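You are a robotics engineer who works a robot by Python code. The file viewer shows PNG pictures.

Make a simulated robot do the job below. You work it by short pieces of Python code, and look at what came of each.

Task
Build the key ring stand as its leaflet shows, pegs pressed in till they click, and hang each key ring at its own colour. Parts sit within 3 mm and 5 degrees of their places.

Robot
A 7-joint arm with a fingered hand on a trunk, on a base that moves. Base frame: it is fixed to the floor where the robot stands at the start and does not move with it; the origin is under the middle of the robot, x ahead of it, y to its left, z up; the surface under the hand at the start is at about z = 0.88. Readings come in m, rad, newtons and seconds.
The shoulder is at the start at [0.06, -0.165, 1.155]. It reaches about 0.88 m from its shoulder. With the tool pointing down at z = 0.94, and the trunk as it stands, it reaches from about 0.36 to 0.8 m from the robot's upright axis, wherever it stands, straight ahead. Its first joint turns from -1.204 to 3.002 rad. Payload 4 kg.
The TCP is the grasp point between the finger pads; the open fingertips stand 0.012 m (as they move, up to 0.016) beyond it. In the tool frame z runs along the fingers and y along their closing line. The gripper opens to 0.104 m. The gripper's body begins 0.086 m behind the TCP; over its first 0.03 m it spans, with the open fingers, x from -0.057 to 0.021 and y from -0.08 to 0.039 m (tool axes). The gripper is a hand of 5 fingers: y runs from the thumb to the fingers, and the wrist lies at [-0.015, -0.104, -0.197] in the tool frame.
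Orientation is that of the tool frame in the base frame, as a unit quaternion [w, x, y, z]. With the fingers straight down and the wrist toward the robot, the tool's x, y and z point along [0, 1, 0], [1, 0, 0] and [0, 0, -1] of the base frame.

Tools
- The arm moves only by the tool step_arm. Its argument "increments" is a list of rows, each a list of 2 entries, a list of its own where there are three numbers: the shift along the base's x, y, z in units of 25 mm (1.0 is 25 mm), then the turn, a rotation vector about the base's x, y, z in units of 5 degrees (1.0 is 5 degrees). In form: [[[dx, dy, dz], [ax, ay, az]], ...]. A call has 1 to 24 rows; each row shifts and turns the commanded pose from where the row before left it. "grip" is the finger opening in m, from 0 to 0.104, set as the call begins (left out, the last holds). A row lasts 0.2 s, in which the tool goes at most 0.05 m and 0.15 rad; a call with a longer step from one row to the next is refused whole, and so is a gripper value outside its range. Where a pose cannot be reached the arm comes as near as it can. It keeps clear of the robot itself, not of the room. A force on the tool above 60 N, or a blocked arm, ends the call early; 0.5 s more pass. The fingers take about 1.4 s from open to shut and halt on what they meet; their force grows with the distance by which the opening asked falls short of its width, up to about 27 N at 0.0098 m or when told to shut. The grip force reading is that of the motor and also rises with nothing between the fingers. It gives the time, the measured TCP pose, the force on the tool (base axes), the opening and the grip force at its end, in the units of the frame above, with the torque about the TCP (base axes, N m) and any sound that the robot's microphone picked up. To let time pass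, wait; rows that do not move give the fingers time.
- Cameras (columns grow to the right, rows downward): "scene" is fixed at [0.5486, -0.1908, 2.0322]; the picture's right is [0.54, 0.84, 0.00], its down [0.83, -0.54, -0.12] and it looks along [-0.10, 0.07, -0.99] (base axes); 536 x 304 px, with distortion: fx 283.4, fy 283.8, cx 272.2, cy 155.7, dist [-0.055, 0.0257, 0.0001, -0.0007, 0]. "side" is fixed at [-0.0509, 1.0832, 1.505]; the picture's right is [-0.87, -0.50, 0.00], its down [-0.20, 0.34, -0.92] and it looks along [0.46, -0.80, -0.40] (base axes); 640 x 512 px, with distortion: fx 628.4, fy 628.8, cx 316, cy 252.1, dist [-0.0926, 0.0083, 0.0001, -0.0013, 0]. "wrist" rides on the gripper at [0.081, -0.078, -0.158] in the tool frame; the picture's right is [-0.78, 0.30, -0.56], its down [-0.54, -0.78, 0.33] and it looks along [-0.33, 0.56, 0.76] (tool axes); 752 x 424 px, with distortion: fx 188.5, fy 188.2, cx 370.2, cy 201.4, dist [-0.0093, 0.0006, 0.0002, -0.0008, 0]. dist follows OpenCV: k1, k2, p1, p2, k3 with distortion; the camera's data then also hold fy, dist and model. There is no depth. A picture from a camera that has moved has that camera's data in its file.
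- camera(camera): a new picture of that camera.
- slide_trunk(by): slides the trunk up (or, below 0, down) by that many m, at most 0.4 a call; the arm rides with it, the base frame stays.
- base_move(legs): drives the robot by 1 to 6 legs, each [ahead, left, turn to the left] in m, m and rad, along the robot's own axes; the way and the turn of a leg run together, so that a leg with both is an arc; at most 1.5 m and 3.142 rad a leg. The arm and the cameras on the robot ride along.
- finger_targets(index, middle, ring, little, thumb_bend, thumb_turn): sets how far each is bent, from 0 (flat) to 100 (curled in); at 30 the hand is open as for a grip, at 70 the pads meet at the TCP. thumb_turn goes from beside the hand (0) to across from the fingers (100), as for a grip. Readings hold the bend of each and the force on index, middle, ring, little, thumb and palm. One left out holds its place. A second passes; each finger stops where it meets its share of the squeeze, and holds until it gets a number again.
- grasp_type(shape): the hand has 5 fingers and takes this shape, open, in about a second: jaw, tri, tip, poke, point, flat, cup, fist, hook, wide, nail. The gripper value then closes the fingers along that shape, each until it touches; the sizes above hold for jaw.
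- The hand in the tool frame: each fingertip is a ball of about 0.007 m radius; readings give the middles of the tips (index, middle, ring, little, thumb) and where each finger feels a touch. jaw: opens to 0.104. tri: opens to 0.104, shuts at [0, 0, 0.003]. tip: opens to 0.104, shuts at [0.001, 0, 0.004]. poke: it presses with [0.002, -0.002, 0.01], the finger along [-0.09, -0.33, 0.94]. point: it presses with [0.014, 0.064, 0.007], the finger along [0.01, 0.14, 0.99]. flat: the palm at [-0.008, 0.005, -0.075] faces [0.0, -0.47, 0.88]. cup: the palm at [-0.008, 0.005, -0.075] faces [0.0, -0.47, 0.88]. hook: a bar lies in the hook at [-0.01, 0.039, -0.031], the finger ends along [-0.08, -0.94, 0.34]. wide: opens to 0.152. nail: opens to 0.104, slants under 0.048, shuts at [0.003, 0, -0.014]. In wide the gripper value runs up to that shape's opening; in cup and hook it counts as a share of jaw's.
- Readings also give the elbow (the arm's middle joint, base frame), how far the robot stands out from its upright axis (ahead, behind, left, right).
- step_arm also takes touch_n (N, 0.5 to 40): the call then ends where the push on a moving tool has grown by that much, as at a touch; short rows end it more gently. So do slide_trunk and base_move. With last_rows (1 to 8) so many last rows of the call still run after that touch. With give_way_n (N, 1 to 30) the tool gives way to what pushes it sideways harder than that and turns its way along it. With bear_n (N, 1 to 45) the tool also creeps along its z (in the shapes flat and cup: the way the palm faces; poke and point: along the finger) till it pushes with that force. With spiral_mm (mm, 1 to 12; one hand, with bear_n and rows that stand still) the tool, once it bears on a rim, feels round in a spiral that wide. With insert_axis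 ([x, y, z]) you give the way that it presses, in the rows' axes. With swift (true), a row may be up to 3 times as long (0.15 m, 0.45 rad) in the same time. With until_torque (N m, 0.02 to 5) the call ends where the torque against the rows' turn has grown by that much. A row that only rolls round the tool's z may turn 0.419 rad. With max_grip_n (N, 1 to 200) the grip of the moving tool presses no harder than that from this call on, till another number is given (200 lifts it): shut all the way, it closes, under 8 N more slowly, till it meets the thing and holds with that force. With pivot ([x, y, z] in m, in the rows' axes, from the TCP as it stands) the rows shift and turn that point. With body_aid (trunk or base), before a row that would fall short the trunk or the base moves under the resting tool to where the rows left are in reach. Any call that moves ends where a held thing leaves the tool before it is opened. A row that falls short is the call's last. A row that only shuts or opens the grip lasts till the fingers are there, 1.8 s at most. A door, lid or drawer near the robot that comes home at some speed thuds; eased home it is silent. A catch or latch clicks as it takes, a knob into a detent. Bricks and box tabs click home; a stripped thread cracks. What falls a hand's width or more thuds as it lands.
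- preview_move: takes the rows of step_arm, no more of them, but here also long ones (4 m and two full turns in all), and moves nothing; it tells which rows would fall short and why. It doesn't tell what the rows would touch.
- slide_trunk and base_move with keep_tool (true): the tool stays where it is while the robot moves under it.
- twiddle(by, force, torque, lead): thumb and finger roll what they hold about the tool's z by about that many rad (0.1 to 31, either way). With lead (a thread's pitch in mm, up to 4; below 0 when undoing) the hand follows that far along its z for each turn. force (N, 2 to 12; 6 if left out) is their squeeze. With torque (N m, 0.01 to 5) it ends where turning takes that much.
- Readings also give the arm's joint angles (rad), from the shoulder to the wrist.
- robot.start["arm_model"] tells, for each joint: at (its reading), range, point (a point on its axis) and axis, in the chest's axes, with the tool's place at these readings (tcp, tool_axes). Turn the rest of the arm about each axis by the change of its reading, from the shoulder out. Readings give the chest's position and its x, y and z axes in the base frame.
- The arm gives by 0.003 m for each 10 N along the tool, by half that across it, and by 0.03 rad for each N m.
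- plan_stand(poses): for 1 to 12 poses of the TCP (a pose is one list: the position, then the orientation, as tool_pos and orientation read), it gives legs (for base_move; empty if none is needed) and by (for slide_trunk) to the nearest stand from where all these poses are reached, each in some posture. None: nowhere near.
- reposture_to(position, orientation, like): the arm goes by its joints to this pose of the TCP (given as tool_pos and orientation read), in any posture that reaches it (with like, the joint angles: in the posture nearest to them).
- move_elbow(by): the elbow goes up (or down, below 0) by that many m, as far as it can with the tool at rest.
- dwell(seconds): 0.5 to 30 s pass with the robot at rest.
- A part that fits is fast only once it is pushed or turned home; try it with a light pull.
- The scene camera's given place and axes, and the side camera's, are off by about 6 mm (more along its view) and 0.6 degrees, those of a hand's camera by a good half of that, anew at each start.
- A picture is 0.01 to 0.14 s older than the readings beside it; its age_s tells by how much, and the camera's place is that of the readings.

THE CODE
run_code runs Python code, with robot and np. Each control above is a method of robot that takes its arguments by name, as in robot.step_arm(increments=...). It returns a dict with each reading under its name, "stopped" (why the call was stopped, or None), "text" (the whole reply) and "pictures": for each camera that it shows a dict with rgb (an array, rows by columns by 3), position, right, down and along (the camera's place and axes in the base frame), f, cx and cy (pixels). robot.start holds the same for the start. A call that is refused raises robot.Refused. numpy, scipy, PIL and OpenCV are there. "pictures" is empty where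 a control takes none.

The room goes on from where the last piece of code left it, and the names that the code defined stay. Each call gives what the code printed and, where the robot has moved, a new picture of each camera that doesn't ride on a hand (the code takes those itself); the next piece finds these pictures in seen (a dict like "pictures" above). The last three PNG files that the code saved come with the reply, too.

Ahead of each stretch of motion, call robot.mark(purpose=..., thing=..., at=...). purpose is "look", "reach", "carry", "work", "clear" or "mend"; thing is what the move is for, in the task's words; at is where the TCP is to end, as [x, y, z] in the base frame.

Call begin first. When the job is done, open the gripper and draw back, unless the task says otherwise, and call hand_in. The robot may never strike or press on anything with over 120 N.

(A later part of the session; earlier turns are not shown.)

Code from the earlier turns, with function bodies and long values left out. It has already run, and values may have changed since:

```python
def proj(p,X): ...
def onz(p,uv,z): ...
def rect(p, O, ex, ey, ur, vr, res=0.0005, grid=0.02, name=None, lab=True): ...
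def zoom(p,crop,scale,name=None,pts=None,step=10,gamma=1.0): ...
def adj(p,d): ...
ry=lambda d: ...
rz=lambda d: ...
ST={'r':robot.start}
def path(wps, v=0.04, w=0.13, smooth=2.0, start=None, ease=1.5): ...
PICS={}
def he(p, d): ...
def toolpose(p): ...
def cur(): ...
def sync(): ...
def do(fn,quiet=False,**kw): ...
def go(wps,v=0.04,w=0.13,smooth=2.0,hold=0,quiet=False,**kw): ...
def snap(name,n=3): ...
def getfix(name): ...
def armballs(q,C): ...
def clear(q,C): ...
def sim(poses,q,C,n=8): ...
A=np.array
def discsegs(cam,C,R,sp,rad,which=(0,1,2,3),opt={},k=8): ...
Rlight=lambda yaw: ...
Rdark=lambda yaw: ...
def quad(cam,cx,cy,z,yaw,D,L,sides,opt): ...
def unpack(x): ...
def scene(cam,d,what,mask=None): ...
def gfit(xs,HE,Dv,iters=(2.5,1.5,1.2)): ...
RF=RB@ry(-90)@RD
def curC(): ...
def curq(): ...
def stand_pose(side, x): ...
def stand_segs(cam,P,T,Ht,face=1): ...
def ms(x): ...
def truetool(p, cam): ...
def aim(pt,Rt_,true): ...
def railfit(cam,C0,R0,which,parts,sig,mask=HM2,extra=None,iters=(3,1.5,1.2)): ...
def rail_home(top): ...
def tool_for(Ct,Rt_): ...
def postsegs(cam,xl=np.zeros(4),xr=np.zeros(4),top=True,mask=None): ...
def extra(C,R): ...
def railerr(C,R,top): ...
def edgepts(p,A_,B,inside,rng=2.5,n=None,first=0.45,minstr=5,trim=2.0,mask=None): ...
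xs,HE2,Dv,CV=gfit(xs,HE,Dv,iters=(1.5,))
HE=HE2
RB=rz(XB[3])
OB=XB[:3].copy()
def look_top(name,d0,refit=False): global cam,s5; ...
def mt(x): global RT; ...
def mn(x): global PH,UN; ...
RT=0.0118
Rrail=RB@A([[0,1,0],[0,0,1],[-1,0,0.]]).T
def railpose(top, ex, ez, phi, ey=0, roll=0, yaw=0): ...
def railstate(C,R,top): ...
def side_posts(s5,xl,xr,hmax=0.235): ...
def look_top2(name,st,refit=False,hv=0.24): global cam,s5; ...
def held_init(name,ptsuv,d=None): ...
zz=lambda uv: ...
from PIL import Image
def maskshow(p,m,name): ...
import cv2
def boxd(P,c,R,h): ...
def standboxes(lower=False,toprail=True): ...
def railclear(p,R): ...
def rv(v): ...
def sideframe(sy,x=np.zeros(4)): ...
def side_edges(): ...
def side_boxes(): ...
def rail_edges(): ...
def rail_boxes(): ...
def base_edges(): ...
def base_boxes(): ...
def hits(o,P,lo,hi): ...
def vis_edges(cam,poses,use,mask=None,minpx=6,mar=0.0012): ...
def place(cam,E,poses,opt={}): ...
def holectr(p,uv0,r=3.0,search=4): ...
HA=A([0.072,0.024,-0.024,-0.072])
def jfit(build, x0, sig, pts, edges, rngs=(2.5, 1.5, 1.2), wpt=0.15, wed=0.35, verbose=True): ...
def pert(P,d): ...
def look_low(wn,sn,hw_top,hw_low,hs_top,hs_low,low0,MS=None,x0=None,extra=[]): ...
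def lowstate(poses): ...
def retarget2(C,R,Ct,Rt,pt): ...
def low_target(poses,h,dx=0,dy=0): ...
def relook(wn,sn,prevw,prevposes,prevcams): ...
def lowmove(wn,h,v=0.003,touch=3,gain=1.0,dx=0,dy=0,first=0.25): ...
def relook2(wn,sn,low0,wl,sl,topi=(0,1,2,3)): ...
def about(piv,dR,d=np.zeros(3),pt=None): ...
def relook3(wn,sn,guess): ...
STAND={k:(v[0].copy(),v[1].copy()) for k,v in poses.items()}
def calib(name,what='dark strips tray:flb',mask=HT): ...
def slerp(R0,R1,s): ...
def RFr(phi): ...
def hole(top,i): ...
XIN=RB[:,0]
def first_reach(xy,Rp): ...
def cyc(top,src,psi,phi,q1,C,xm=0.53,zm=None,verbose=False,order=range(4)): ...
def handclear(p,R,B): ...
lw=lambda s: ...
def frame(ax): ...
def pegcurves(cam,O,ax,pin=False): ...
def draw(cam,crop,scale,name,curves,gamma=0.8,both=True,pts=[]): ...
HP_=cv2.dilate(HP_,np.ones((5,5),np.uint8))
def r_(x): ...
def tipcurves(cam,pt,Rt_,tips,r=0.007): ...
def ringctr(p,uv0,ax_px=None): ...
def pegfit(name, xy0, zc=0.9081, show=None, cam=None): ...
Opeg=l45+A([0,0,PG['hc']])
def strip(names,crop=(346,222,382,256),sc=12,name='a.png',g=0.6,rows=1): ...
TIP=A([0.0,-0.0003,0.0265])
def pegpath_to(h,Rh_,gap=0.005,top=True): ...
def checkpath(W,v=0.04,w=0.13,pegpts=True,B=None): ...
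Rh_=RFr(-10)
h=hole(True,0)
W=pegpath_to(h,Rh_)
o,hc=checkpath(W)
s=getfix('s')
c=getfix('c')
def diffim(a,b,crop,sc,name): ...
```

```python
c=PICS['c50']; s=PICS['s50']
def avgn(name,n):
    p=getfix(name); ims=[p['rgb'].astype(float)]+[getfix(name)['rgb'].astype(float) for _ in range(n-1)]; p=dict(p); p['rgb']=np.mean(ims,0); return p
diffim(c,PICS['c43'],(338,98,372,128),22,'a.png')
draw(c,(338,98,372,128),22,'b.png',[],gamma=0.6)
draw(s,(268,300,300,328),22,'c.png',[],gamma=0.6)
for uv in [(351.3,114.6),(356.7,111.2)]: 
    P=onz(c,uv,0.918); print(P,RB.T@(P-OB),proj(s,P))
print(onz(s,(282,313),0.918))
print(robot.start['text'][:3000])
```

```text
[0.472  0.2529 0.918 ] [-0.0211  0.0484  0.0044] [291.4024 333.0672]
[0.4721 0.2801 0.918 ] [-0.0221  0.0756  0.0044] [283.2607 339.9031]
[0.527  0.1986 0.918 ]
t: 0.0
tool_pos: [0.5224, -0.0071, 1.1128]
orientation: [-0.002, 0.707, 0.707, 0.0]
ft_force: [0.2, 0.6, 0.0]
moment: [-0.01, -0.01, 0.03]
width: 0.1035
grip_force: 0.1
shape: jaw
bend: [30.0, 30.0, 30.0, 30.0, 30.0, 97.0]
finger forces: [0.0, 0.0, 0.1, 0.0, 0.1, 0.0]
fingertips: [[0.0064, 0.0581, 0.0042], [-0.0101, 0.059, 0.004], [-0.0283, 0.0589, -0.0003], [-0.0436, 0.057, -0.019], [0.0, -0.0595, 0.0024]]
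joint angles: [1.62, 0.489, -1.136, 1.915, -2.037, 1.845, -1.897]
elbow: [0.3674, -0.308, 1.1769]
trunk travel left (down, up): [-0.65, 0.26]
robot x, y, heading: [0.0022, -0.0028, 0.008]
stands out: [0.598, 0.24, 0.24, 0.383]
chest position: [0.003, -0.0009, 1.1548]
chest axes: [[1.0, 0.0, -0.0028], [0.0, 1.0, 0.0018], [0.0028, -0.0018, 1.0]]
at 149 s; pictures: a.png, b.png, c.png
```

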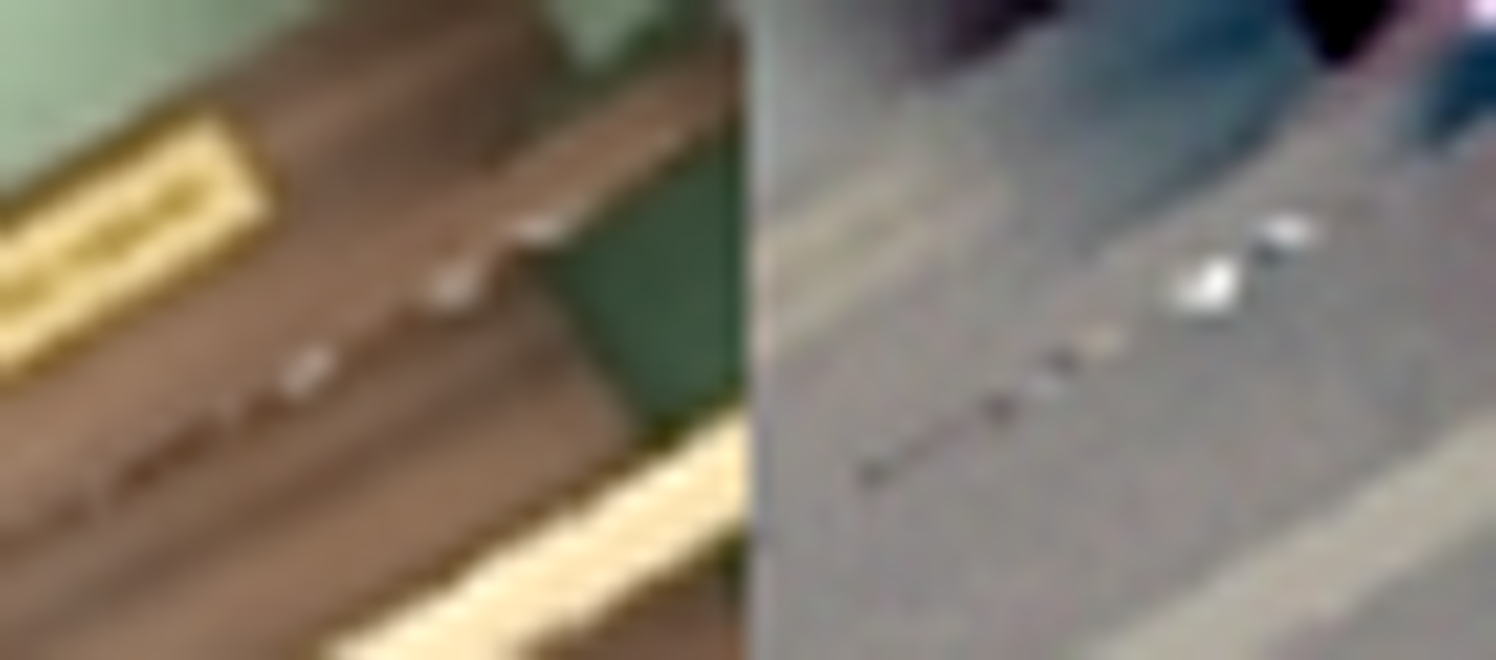

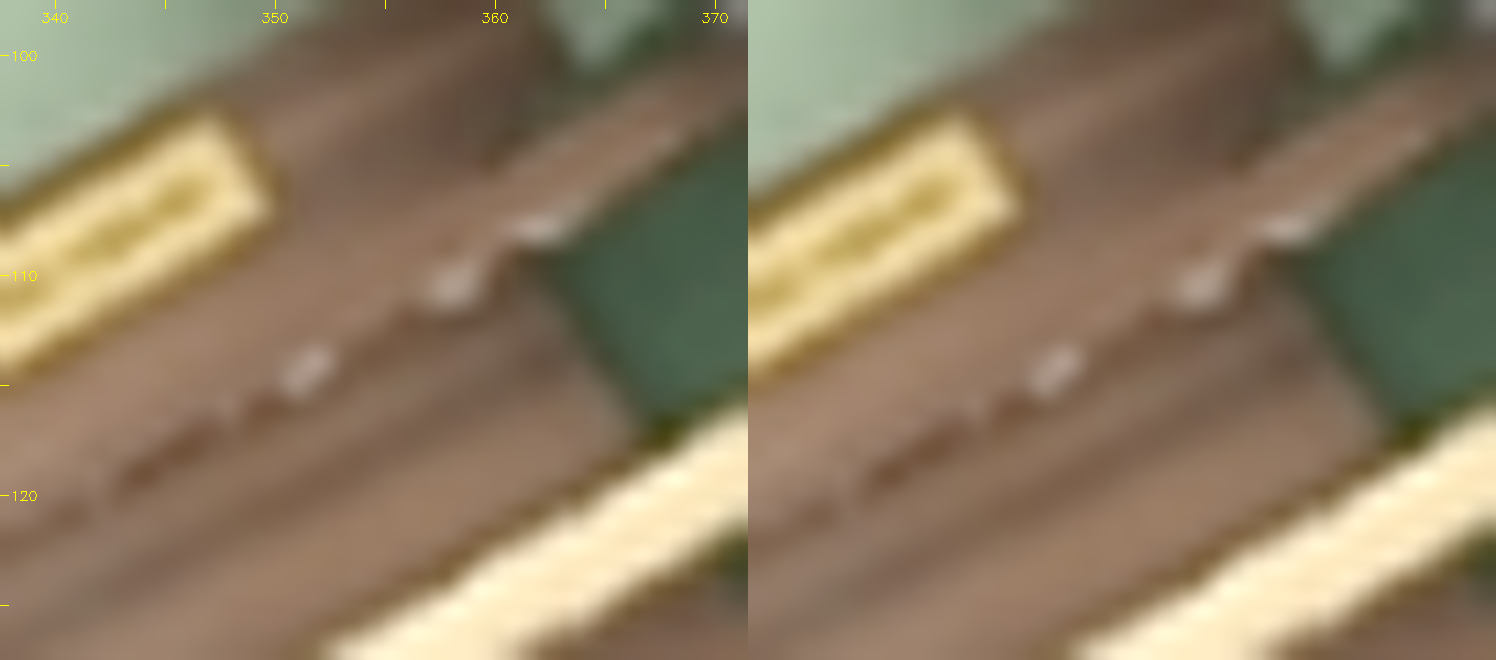

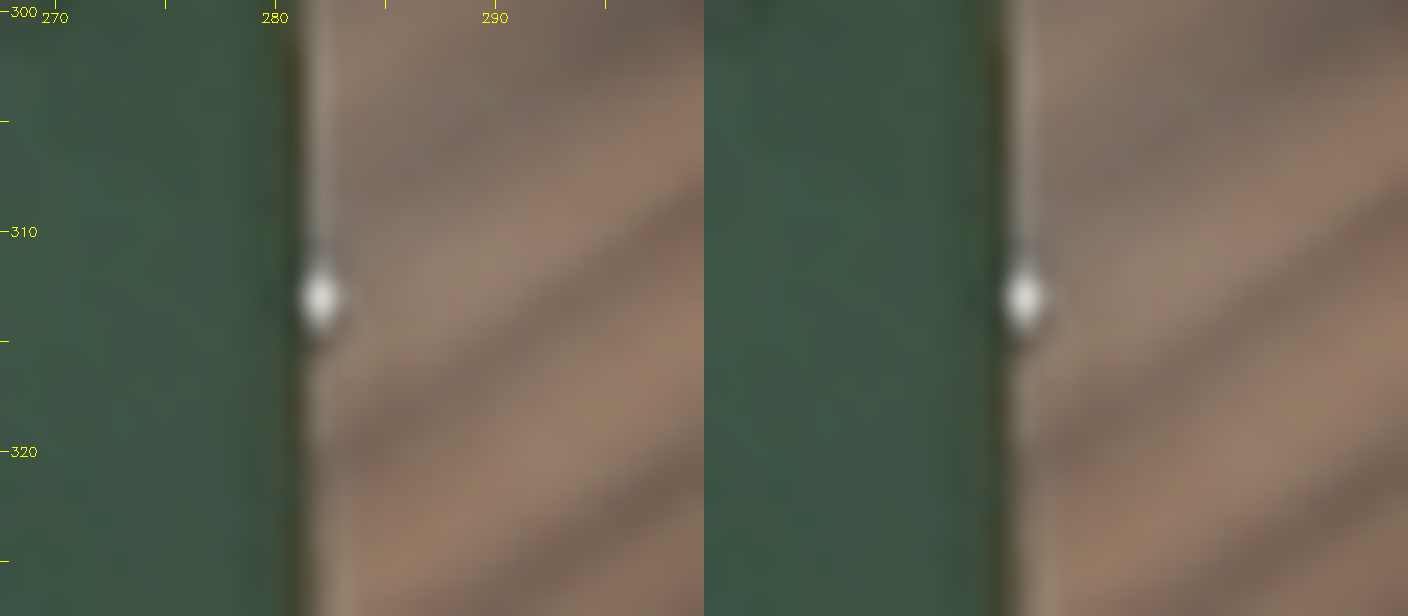

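```python
def camat(p,R,ref='w49'):
    c0=he(PICS[ref],HE); pt,Rt_=toolpose(PICS[ref]); D=R@Rt_.T; c=dict(c0)
    for k in('right','down','along'): c[k]=D@A(c0[k])
    c['position']=p+D@(A(c0['position'])-pt); return c
PF=A([[0.527,0.197,0.918],[0.528,0.233,0.918]])
for p,g,yw in [((0.44,0.24,1.11),30,0),((0.43,0.22,1.10),45,0),((0.43,0.20,1.08),50,-5),((0.43,0.16,1.07),55,-10),((0.43,0.12,1.06),60,-10),((0.44,0.22,1.08),60,0)]:
    R=rz(yw)@ry(g)@RF; c_=camat(A(p),R); uv=proj(c_,PF); ii=np.clip(np.round(uv).astype(int),0,[751,423])
    print(p,g,np.round(c_['position'],3),np.round(uv).tolist(),HP_[ii[:,1],ii[:,0]],round(np.linalg.norm(uv[0]-uv[1]),1))
print([onz(c,proj(c,rail_home(True)+A([dx,-0.07,dz])),0.918) for dx,dz in((0,0.015),(0,-0.015),(RT,0.015),(RT,-0.015))])
```

```text
(0.44, 0.24, 1.11) 30 [0.268 0.325 1.119] [[293.0, 347.0], [269.0, 339.0]] [0 0] 25.3
(0.43, 0.22, 1.1) 45 [0.267 0.305 1.154] [[298.0, 294.0], [278.0, 285.0]] [0 0] 21.9
(0.43, 0.2, 1.08) 50 [0.28  0.299 1.148] [[294.0, 269.0], [273.0, 260.0]] [0 0] 22.6
(0.43, 0.16, 1.07) 55 [0.295 0.271 1.151] [[273.0, 246.0], [249.0, 237.0]] [0 0] 25.7
(0.43, 0.12, 1.06) 60 [0.303 0.229 1.154] [[256.0, 224.0], [229.0, 213.0]] [0 0] 28.8
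(0.44, 0.22, 1.08) 60 [0.296 0.305 1.174] [[316.0, 262.0], [298.0, 253.0]] [0 0] 20.5
[array([0.5215, 0.2141, 0.918 ]), array([0.5224, 0.201 , 0.918 ]), array([0.5363, 0.2141, 0.918 ]), array([0.5367, 0.201 , 0.918 ])]
at 149 s; pictures: none, as the robot has not moved
```

```python
p0,R0=cur(); Rl=rz(-10)@ry(52)@RF
W=[(p0-XIN*0.04-A([0,0.015,0.003]),slerp(R0,Rl,0.15)),(A([0.428,0.14,1.08]),Rl)]
o,hc=checkpath(W,pegpts=False)
if o[2]>0.1 and min(hc)>0.012:
    robot.mark(purpose='mend',thing='fallen silver peg',at=[0.428,0.14,1.08])
    go(W,v=0.035,w=0.12,grip=0.024,hold=1)
    snap('w51',n=4)
    zoom(PICS['w51'],(0,0,752,424),2,'c.png',step=50)
    cam=he(PICS['w51'],HE); uv=proj(cam,PF).mean(0).astype(int)
    draw(cam,(uv[0]-30,uv[1]-22,uv[0]+30,uv[1]+22),18,'a.png',[PF],gamma=0.6)
```

```text
10 rows; err 0.0012 margin 0.00 clear [0.027 0.065 0.128] q [ 0.9  -0.14 -1.01  2.   -0.58 -2.01  0.8 ]
[0.03, 0.047, 0.06, 0.054, 0.049, 0.045, 0.042, 0.04, 0.037, 0.036]
at 149 s; pictures: none, as the robot has not moved
```

```python
res=[]
q=curq(); C=curC(); B=standboxes(lower=True)
for y in (0.16,0.12,0.08,0.04):
  for g in (30,40,50):
    for yw in (0,10):
      for ro in (0,-20):
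        R=rz(yw)@ry(g)@RFr(ro); p=A([0.435,y,1.09]); c_=camat(p,R); uv=proj(c_,PF); ii=np.clip(np.round(uv).astype(int),0,[751,423])
        if HP_[ii[:,1],ii[:,0]].any() or uv[:,1].max()>400: continue
        if any(hits((c_['position']-b[0])@b[1],(PF+[0,0,0.003]-b[0])@b[1],-b[2]-0.003*(b[2][2]>0.016),b[2]+0.003*(b[2][2]>0.016)).any() for b in B): continue
        o=sim([(p0,R0),(p0-XIN*0.04-A([0,0.015,0.003]),slerp(R0,R,0.15)),(p,R)],q,C,n=4)
        print(y,g,yw,ro,np.round(uv).tolist(),round(np.linalg.norm(uv[0]-uv[1]),1),'m %.2f'%o[2],np.round(o[4],3))
```

```text
0.16 30 0 0 [[247.0, 313.0], [218.0, 302.0]] 30.6 m 0.28 [0.022 0.071 0.115]
0.16 30 0 -20 [[232.0, 286.0], [213.0, 266.0]] 28.5 m 0.29 [0.033 0.071 0.122]
0.16 30 10 0 [[260.0, 315.0], [235.0, 302.0]] 27.8 m 0.29 [0.026 0.071 0.121]
0.16 30 10 -20 [[243.0, 294.0], [227.0, 272.0]] 26.7 m 0.29 [0.039 0.071 0.132]
0.16 40 0 0 [[259.0, 288.0], [234.0, 278.0]] 27.1 m 0.20 [0.023 0.072 0.123]
0.16 40 0 -20 [[253.0, 269.0], [236.0, 250.0]] 25.3 m 0.29 [0.033 0.072 0.125]
0.16 40 10 0 [[271.0, 290.0], [249.0, 278.0]] 24.9 m 0.29 [0.024 0.072 0.124]
0.16 40 10 -20 [[262.0, 275.0], [249.0, 256.0]] 23.8 m 0.29 [0.038 0.071 0.134]
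0.16 50 0 0 [[271.0, 267.0], [249.0, 256.0]] 24.6 m 0.12 [0.026 0.072 0.129]
0.16 50 0 -20 [[271.0, 253.0], [256.0, 236.0]] 22.9 m 0.24 [0.034 0.072 0.13 ]
0.16 50 10 0 [[282.0, 269.0], [263.0, 256.0]] 22.8 m 0.24 [0.025 0.072 0.129]
0.16 50 10 -20 [[280.0, 259.0], [268.0, 241.0]] 21.7 m 0.29 [0.038 0.072 0.136]
0.12 30 0 0 [[214.0, 302.0], [182.0, 290.0]] 34.4 m 0.28 [0.024 0.071 0.115]
0.12 30 0 -20 [[210.0, 264.0], [189.0, 242.0]] 29.9 m 0.27 [0.034 0.071 0.122]
0.12 30 10 0 [[232.0, 301.0], [205.0, 287.0]] 29.5 m 0.26 [0.028 0.071 0.121]
0.12 30 10 -20 [[225.0, 270.0], [209.0, 249.0]] 26.4 m 0.22 [0.038 0.071 0.132]
0.12 40 0 0 [[231.0, 277.0], [203.0, 265.0]] 30.1 m 0.21 [0.023 0.072 0.121]
0.12 40 0 -20 [[234.0, 248.0], [216.0, 229.0]] 26.3 m 0.27 [0.033 0.072 0.125]
0.12 40 10 0 [[247.0, 277.0], [224.0, 263.0]] 26.3 m 0.26 [0.027 0.072 0.124]
0.12 40 10 -20 [[247.0, 254.0], [233.0, 235.0]] 23.6 m 0.23 [0.038 0.071 0.134]
0.12 50 0 0 [[246.0, 256.0], [222.0, 244.0]] 27.1 m 0.11 [0.023 0.072 0.128]
0.12 50 0 -20 [[254.0, 235.0], [238.0, 217.0]] 23.8 m 0.25 [0.033 0.072 0.13 ]
0.12 50 10 0 [[260.0, 255.0], [240.0, 242.0]] 24.0 m 0.25 [0.026 0.072 0.129]
0.12 50 10 -20 [[266.0, 240.0], [254.0, 222.0]] 21.5 m 0.27 [0.038 0.072 0.136]
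0.08 30 0 0 [[177.0, 289.0], [141.0, 276.0]] 39.0 m 0.25 [0.026 0.071 0.115]
0.08 30 0 -20 [[186.0, 240.0], [165.0, 217.0]] 31.2 m 0.18 [0.035 0.071 0.121]
0.08 30 10 0 [[202.0, 286.0], [174.0, 272.0]] 31.3 m 0.18 [0.03  0.071 0.121]
0.08 30 10 -20 [[206.0, 247.0], [190.0, 226.0]] 26.1 m 0.15 [0.038 0.071 0.132]
0.08 40 0 0 [[200.0, 264.0], [169.0, 251.0]] 33.7 m 0.22 [0.025 0.072 0.121]
0.08 40 0 -20 [[213.0, 227.0], [195.0, 207.0]] 27.4 m 0.19 [0.034 0.072 0.125]
0.08 40 10 0 [[221.0, 262.0], [197.0, 248.0]] 27.7 m 0.18 [0.028 0.072 0.124]
0.08 40 10 -20 [[231.0, 233.0], [217.0, 214.0]] 23.3 m 0.16 [0.038 0.071 0.134]
0.08 50 0 0 [[219.0, 243.0], [192.0, 230.0]] 30.0 m 0.12 [0.024 0.072 0.126]
0.08 50 0 -20 [[236.0, 215.0], [220.0, 196.0]] 24.6 m 0.23 [0.033 0.072 0.13 ]
0.08 50 10 0 [[238.0, 241.0], [217.0, 227.0]] 25.2 m 0.22 [0.028 0.072 0.129]
0.08 50 10 -20 [[252.0, 220.0], [240.0, 202.0]] 21.3 m 0.20 [0.038 0.072 0.136]
0.04 30 0 0 [[136.0, 275.0], [94.0, 259.0]] 44.5 m 0.17 [0.027 0.071 0.115]
0.04 30 0 -20 [[161.0, 215.0], [139.0, 191.0]] 32.7 m 0.11 [0.036 0.071 0.121]
0.04 30 10 0 [[170.0, 271.0], [141.0, 255.0]] 33.2 m 0.11 [0.031 0.071 0.121]
0.04 30 10 -20 [[188.0, 224.0], [172.0, 203.0]] 25.8 m 0.09 [0.039 0.071 0.132]
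0.04 40 0 0 [[164.0, 250.0], [130.0, 235.0]] 37.8 m 0.16 [0.026 0.072 0.121]
0.04 40 0 -20 [[192.0, 205.0], [173.0, 183.0]] 28.5 m 0.12 [0.035 0.072 0.125]
0.04 40 10 0 [[194.0, 247.0], [169.0, 232.0]] 29.2 m 0.11 [0.03  0.072 0.124]
0.04 40 10 -20 [[215.0, 212.0], [202.0, 193.0]] 23.0 m 0.10 [0.038 0.071 0.134]
0.04 50 0 0 [[188.0, 229.0], [158.0, 214.0]] 33.3 m 0.14 [0.025 0.072 0.126]
0.04 50 0 -20 [[217.0, 194.0], [201.0, 175.0]] 25.5 m 0.16 [0.034 0.072 0.13 ]
0.04 50 10 0 [[214.0, 226.0], [191.0, 211.0]] 26.5 m 0.15 [0.029 0.072 0.129]
0.04 50 10 -20 [[238.0, 200.0], [227.0, 183.0]] 21.1 m 0.15 [0.038 0.072 0.137]
at 149 s; pictures: none, as the robot has not moved
```

```python
Rl=ry(36)@RFr(-5)
W=[(p0-XIN*0.04-A([0,0.015,0.003]),slerp(R0,Rl,0.15)),(A([0.435,0.10,1.085]),Rl)]
o,hc=checkpath(W,pegpts=False)
if o[2]>0.1 and min(hc)>0.012:
    robot.mark(purpose='mend',thing='fallen silver peg',at=[0.435,0.10,1.085])
    go(W,v=0.035,w=0.12,grip=0.024,hold=1)
    snap('w51',n=4)
    zoom(PICS['w51'],(0,0,752,424),2,'c.png',step=50)
    cam=he(PICS['w51'],HE); uv=proj(cam,PF).mean(0).astype(int)
    draw(cam,(uv[0]-35,uv[1]-22,uv[0]+35,uv[1]+22),16,'a.png',[PF],gamma=0.6)
```

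```text
8 rows; err 0.0001 margin 0.27 clear [0.026 0.065 0.12 ] q [ 0.95  0.24 -1.17  2.24 -0.49 -1.72  0.95]
[0.03, 0.047, 0.058, 0.05, 0.043, 0.037, 0.026, 0.025]
t 150.8 | stopped None | tool_pos [0.4357, 0.0981, 1.0862] | ft_force [0.2, -0.3, -0.1] | moment [0.03, -0.02, -0.03] | width 0.0264 | grip_force 0.1 | finger forces [0.1, 0.1, 0.0, 0.0, 0.1, 0.0] | joint angles [0.983, 0.246, -1.204, 2.244, -0.482, -1.742, 0.976] | elbow [0.2568, -0.2004, 0.9733]
   err mm [-0.9 -0.6  2.9] deg [ 0.14 -0.26  0.2 ]
at 151 s; pictures: scene, side, c.png, a.png
```

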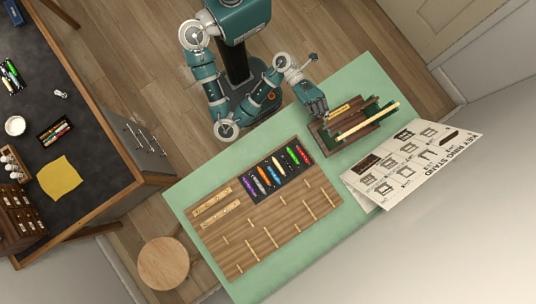

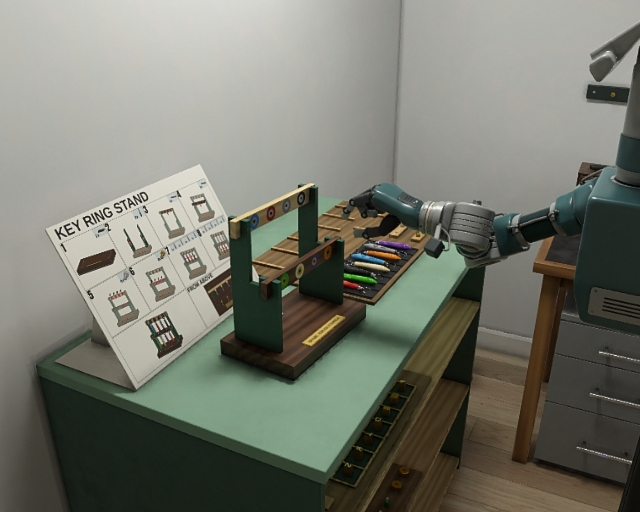

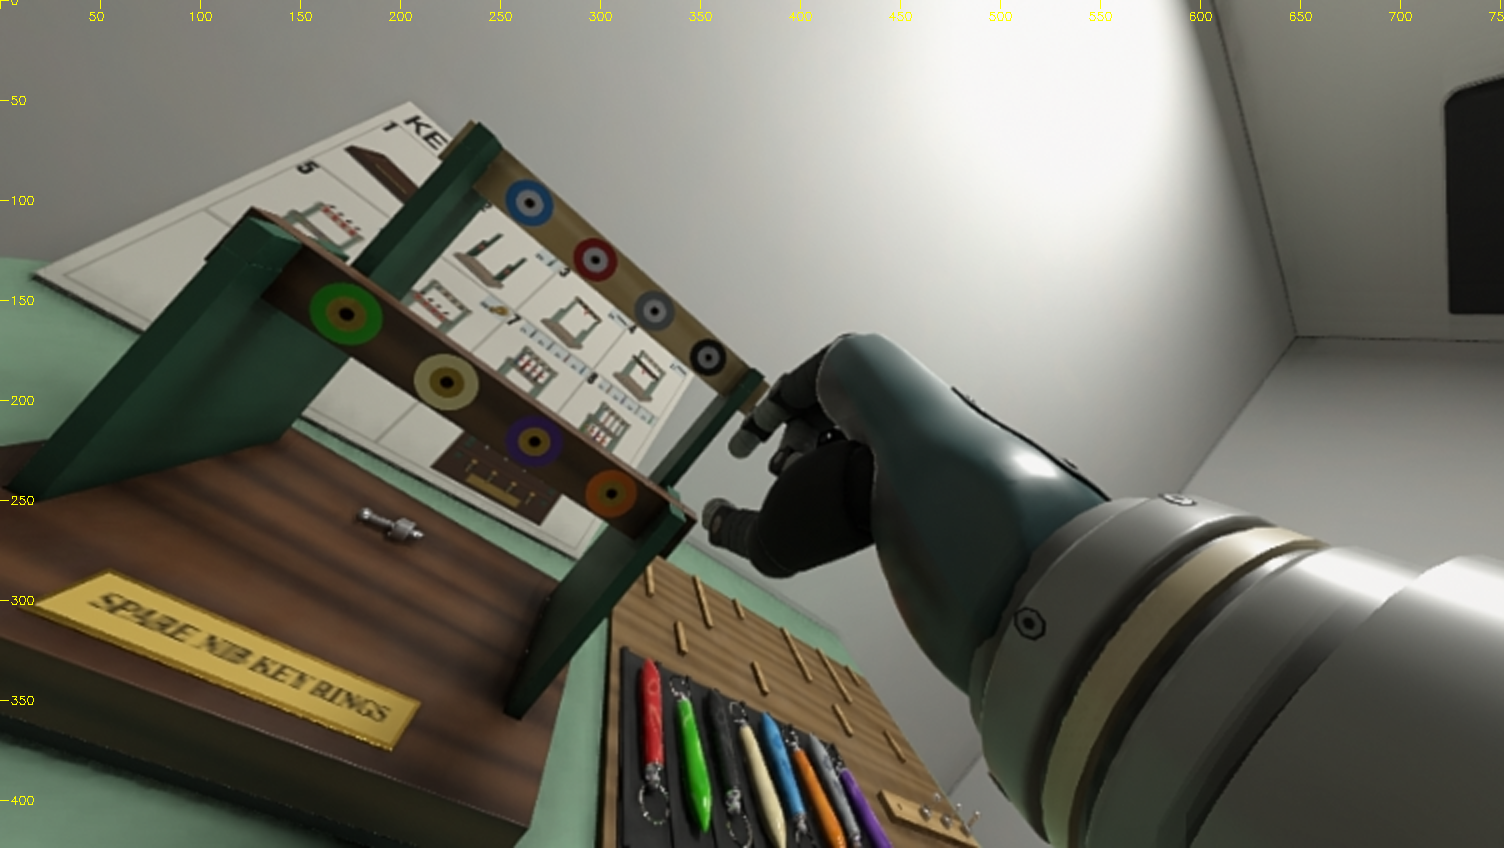

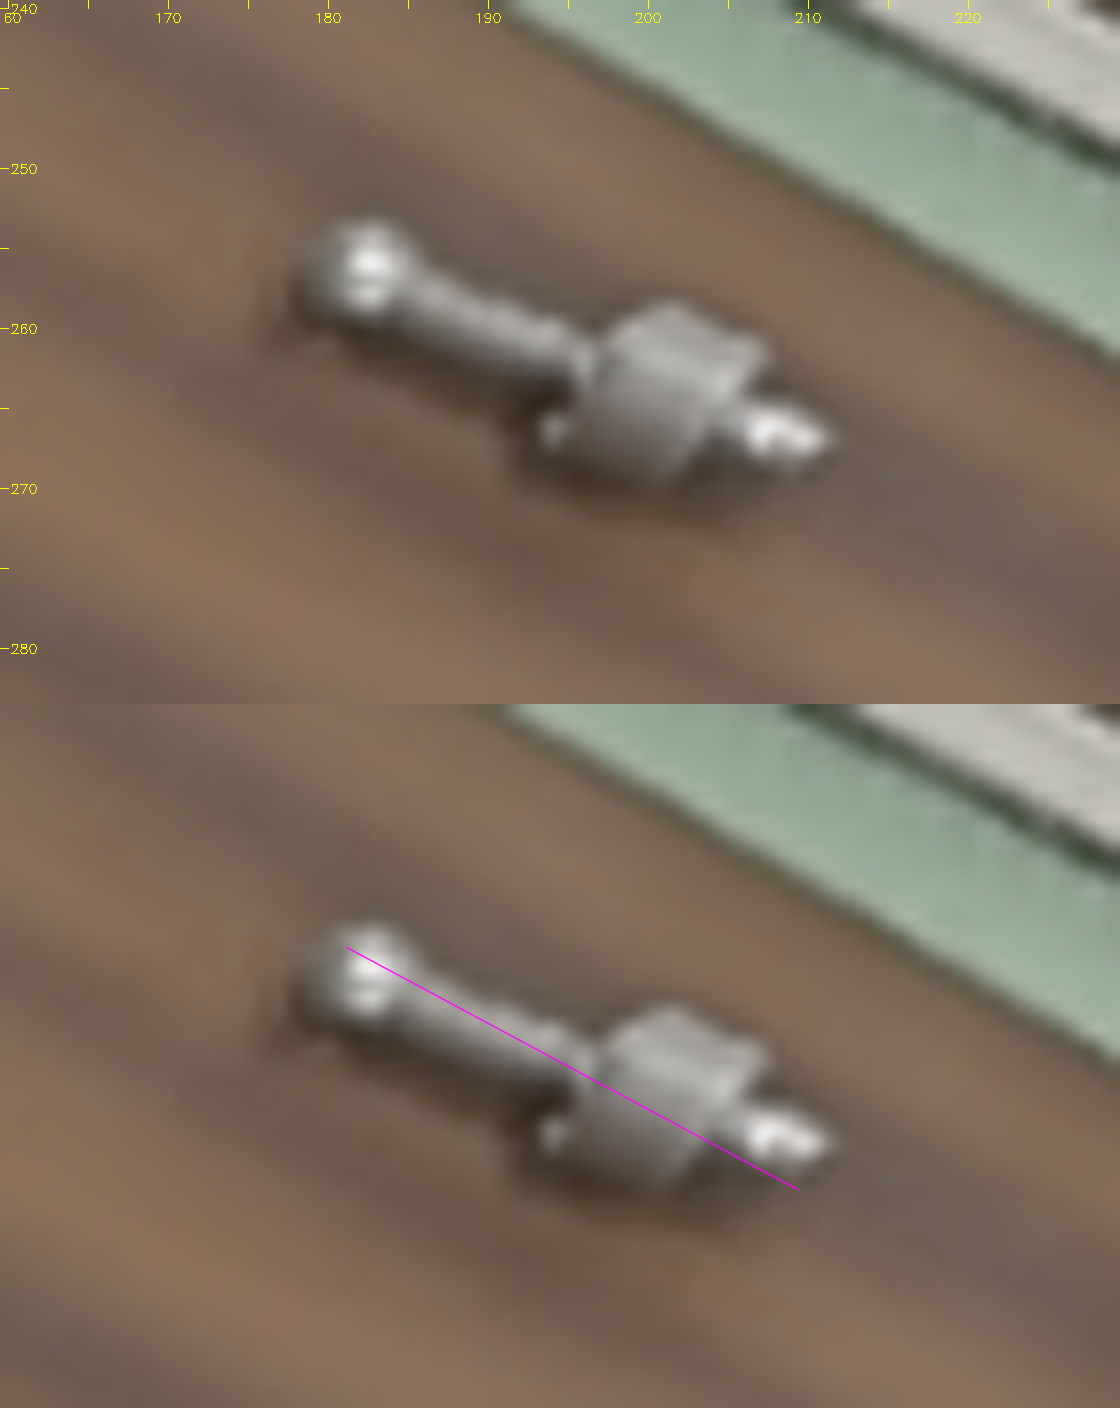

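```python
def standcam(name,mask=None,holes=None,verbose=False,parts=('L','R','top','low','base'),sn=None):
    cam=he(PICS[name],HE); P=STAND
    build=lambda x:({'w':adj(cam,x)},P)
    pts=[]
    for (k,i),r in (holes or {}).items():
        Pw=P[k][0]+P[k][1]@A([HA[i],0,0]); pts.append(('w',k,A([HA[i],0,0]),holectr(cam,proj(cam,Pw),r,3)))
    sig=[0.004]*3+[0.008]*3
    x=jfit(build,np.zeros(6),sig,pts,{},rngs=(),verbose=False)
    E={'w':vis_edges(adj(cam,x),P,parts,mask)}
    x=jfit(build,np.zeros(6),sig,pts,E,verbose=verbose)
    if verbose: print(np.round(x*1000,2),np.round(jfit.sd*1000,2))
    return adj(cam,x)
STAND['top']=(STAND['top'][0],Rrail.copy()); STAND['low']=(STAND['low'][0],Rrail.copy())
CV['w51']=cam=standcam('w51',HP_,{('top',0):3.5,('top',1):3.5,('top',2):3,('top',3):3,('low',0):5,('low',1):4.5,('low',2):4,('low',3):3.5},True)
zb=OB[2]
Pc=onz(cam,(200.4,263.9),zb+0.0062); Ph=onz(cam,(182.2,256.5),zb+0.0039); Pt=onz(cam,(211.4,267),zb+0.0075)
ax=(Ph-Pc)/np.linalg.norm(Ph-Pc); print(Pc,Ph,Pt,ax,np.linalg.norm(Ph-Pc),np.linalg.norm(Pt-Pc))
print(proj(PICS['s50'],Pt))
sd=np.cross(ax,Pc-cam['position']); sd/=np.linalg.norm(sd)
im=rect(cam,Pc,ax,sd,(-0.022,0.03),(-0.012,0.012),res=0.00004,grid=0.002,name='a.png',lab=False)
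```

```text
pt res [[-0.01, 0.18], [0.03, 0.23], [0.08, 0.25], [-0.08, 0.24], [-0.28, -0.04], [-0.01, 0.08], [0.04, 0.14], [0.1, 0.09]]
{('w', 'L'): (241, 0.15), ('w', 'R'): (152, 0.12), ('w', 'top'): (134, 0.14), ('w', 'low'): (142, 0.11), ('w', 'base'): (109, 0.2)}
[-1.76  0.29  0.47 -0.91 -4.64 -1.94] [0.1  0.22 0.17 0.39 0.66 0.75]
[0.5282 0.2095 0.9198] [0.5283 0.2307 0.9175] [0.5306 0.1973 0.9211] [ 0.0061  0.9941 -0.1079] 0.021320628459439578 0.012426536965625751
[280.7428 310.8372]
at 151 s; pictures: a.png
```

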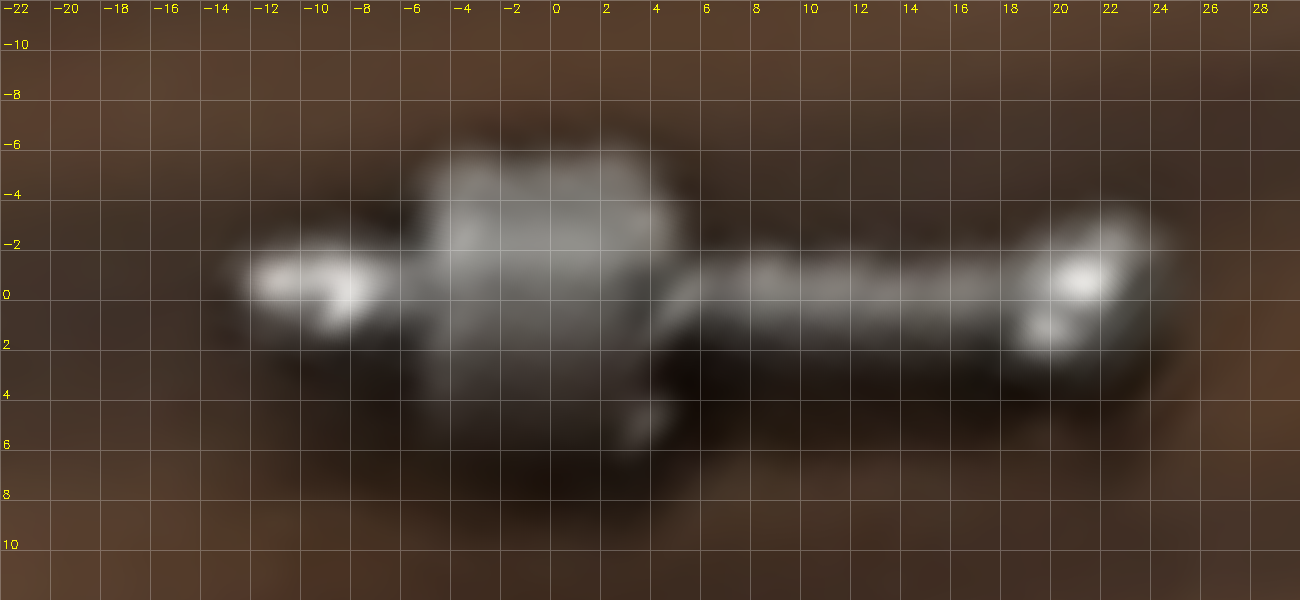

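```python
PICS['s51']=getfix('s'); PICS['c51']=getfix('c')
def bgmask(p,bgs):
    return None
def caps_draw(cam,pt,Rt_,caps):
    L=[]
    for a,b,r in caps:
        a=pt+Rt_@A(a); b=pt+Rt_@A(b); t=np.linspace(0,2*np.pi,25); pts=[]
        for c in (a,b):
            e1,e2,_=frame(c-A(cam['position'])); pts.append(c+r*(np.cos(t)[:,None]*e1+np.sin(t)[:,None]*e2))
        pts=np.vstack(pts); hh=cv2.convexHull(proj(cam,pts).astype(np.float32),returnPoints=False)[:,0]; L.append(pts[np.r_[hh,hh[0]]])
    return L
BODY=[((0.010,0.026,-0.086),(-0.044,0.022,-0.098),0.013),((0.010,0.026,-0.086),(0.002,-0.036,-0.137),0.014),((-0.044,0.022,-0.098),(-0.032,-0.036,-0.137),0.014),
      ((-0.015,-0.052,-0.137),(-0.015,-0.085,-0.175),0.036),((-0.015,-0.104,-0.197),(-0.015,-0.104,-0.197),0.055),((0.086,-0.086,-0.168),(0.086,-0.086,-0.168),0.022),
      ((0.002,-0.035,-0.095),(0.0,-0.03,-0.055),0.018),((0.0,-0.03,-0.055),(0,-0.028,-0.02),0.011)]
for nm,wn,crop,sc,fn in(('s51','w51',(335,165,520,285),7,'a.png'),('s50','w49',(255,195,430,340),5,'b.png'),('s39','w39',(290,195,445,310),6,'c.png')):
    pt,Rt_=toolpose(PICS[wn]); pt=pt+A([-0.002,0,-0.001]); draw(PICS[nm],crop,sc,fn,caps_draw(PICS[nm],pt,Rt_,BODY),gamma=0.7,both=False)
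pl=[onz(CV['w51'],uv,zb+0.001) for uv in[(17,302),(55,285),(209.5,350),(196,375)]]; print([np.round(RB.T@(p-OB),4) for p in pl],np.round(pl,4))
```

```text
[array([-0.0698,  0.0601,  0.001 ]), array([-0.0507,  0.0608,  0.001 ]), array([-0.05  , -0.0605,  0.001 ]), array([-0.0721, -0.0622,  0.001 ])] [[0.4238 0.2666 0.9146]
 [0.4429 0.2665 0.9146]
 [0.4389 0.1453 0.9146]
 [0.4167 0.1445 0.9146]]
at 151 s; pictures: a.png, b.png, c.png
```

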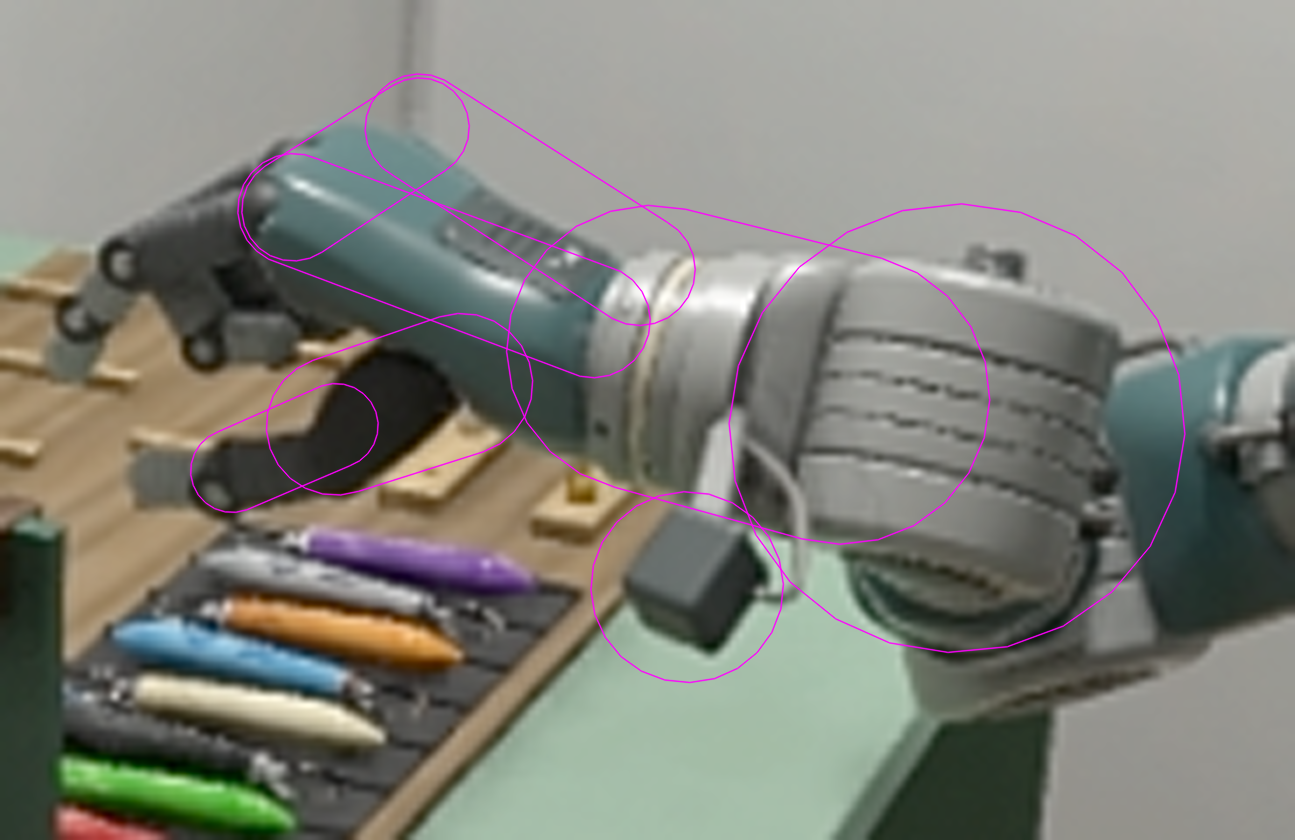

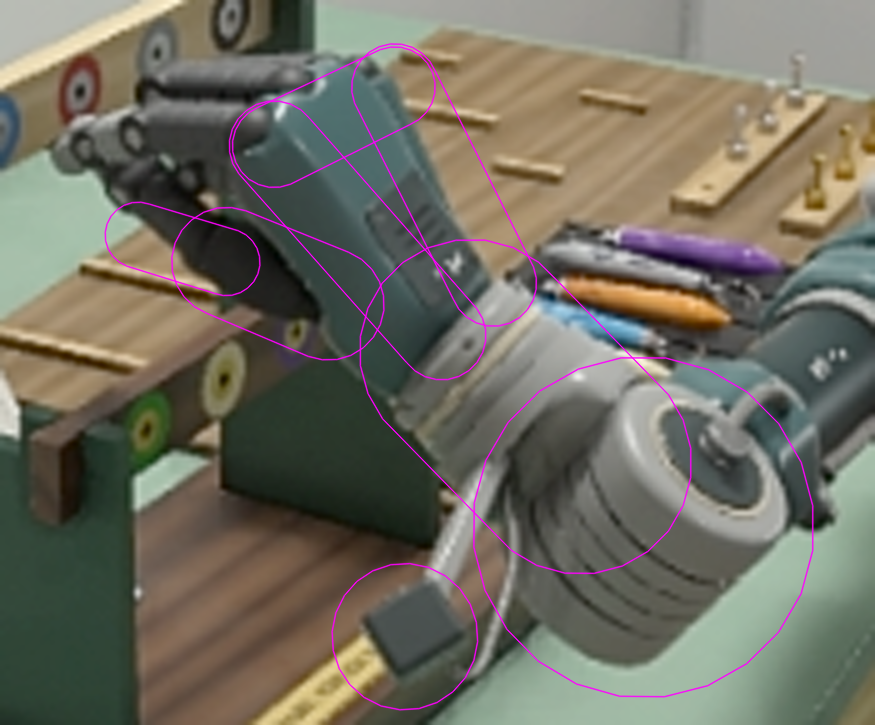

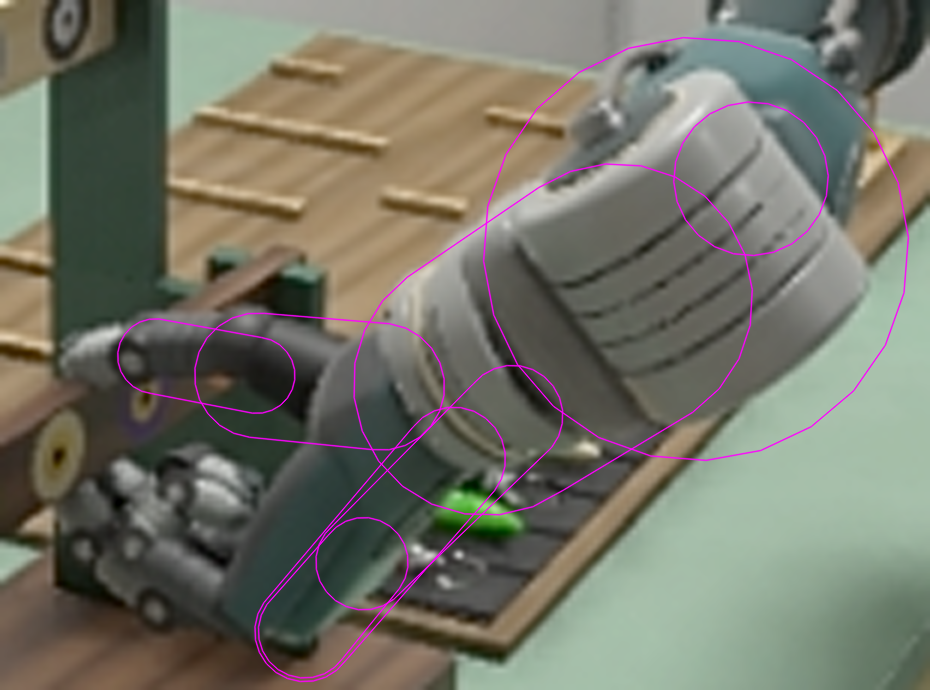

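```python
robot.mark(purpose='mend',thing='fallen silver peg',at=[0.545,0.21,0.93])
r=do('grasp_type',shape='hook'); print(r['fingertips'],r['bend'])
snap('w52'); PICS['s52']=getfix('s')
BODY=[((0.010,0.026,-0.086),(-0.044,0.020,-0.092),0.013),((0.010,0.026,-0.086),(0.002,-0.038,-0.126),0.014),((-0.044,0.020,-0.092),(-0.032,-0.038,-0.126),0.014),
      ((-0.015,-0.053,-0.122),(-0.015,-0.085,-0.170),0.031),((-0.015,-0.104,-0.197),(-0.015,-0.104,-0.197),0.053),((0.086,-0.086,-0.168),(0.086,-0.086,-0.168),0.021)]
ft=A(r['fingertips']); HOOK=[]
for t in ft[:4]:
    k=A([t[0],0.026,-0.084]); pip=A([t[0],0.063,t[2]-0.040]); dip=A([t[0],t[1]+0.022,t[2]-0.008])
    HOOK+=[(k,pip,0.009),(pip,dip,0.008),(dip,t,0.007)]
HOOK+=[((0.005,-0.033,-0.09),(0.03,-0.02,-0.065),0.017),((0.03,-0.02,-0.065),ft[4],0.010)]
pt,Rt_=toolpose(PICS['w52']); pt=pt+A([-0.002,0,-0.001])
draw(PICS['s52'],(325,160,455,270),6,'a.png',caps_draw(PICS['s52'],pt,Rt_,BODY+HOOK),gamma=0.7)
draw(CV['w51']|{'rgb':PICS['w52']['rgb']},(280,130,480,330),3.7,'b.png',caps_draw(CV['w51'],*truetool(PICS['w51'],CV['w51']),HOOK),gamma=0.7)
```

```text
t 152.4 | stopped None | tool_pos [0.4357, 0.0982, 1.0863] | ft_force [0.1, -0.7, 0.0] | moment [-0.02, -0.03, -0.02] | width 0.04 | grip_force 0.0 | finger forces [0.0, 0.1, 0.1, 0.0, 0.0, 0.1] | joint angles [0.983, 0.246, -1.206, 2.244, -0.483, -1.742, 0.976] | elbow [0.2602, -0.2022, 0.9742]
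[[0.0081, 0.0347, -0.0152], [-0.01, 0.0404, -0.008], [-0.0276, 0.0321, -0.0145], [-0.0486, 0.0258, -0.0284], [0.0472, 0.0501, -0.041]] [57.0, 48.0, 56.0, 62.0, 35.0, 16.0]
at 152 s; pictures: scene, side, a.png, b.png
```

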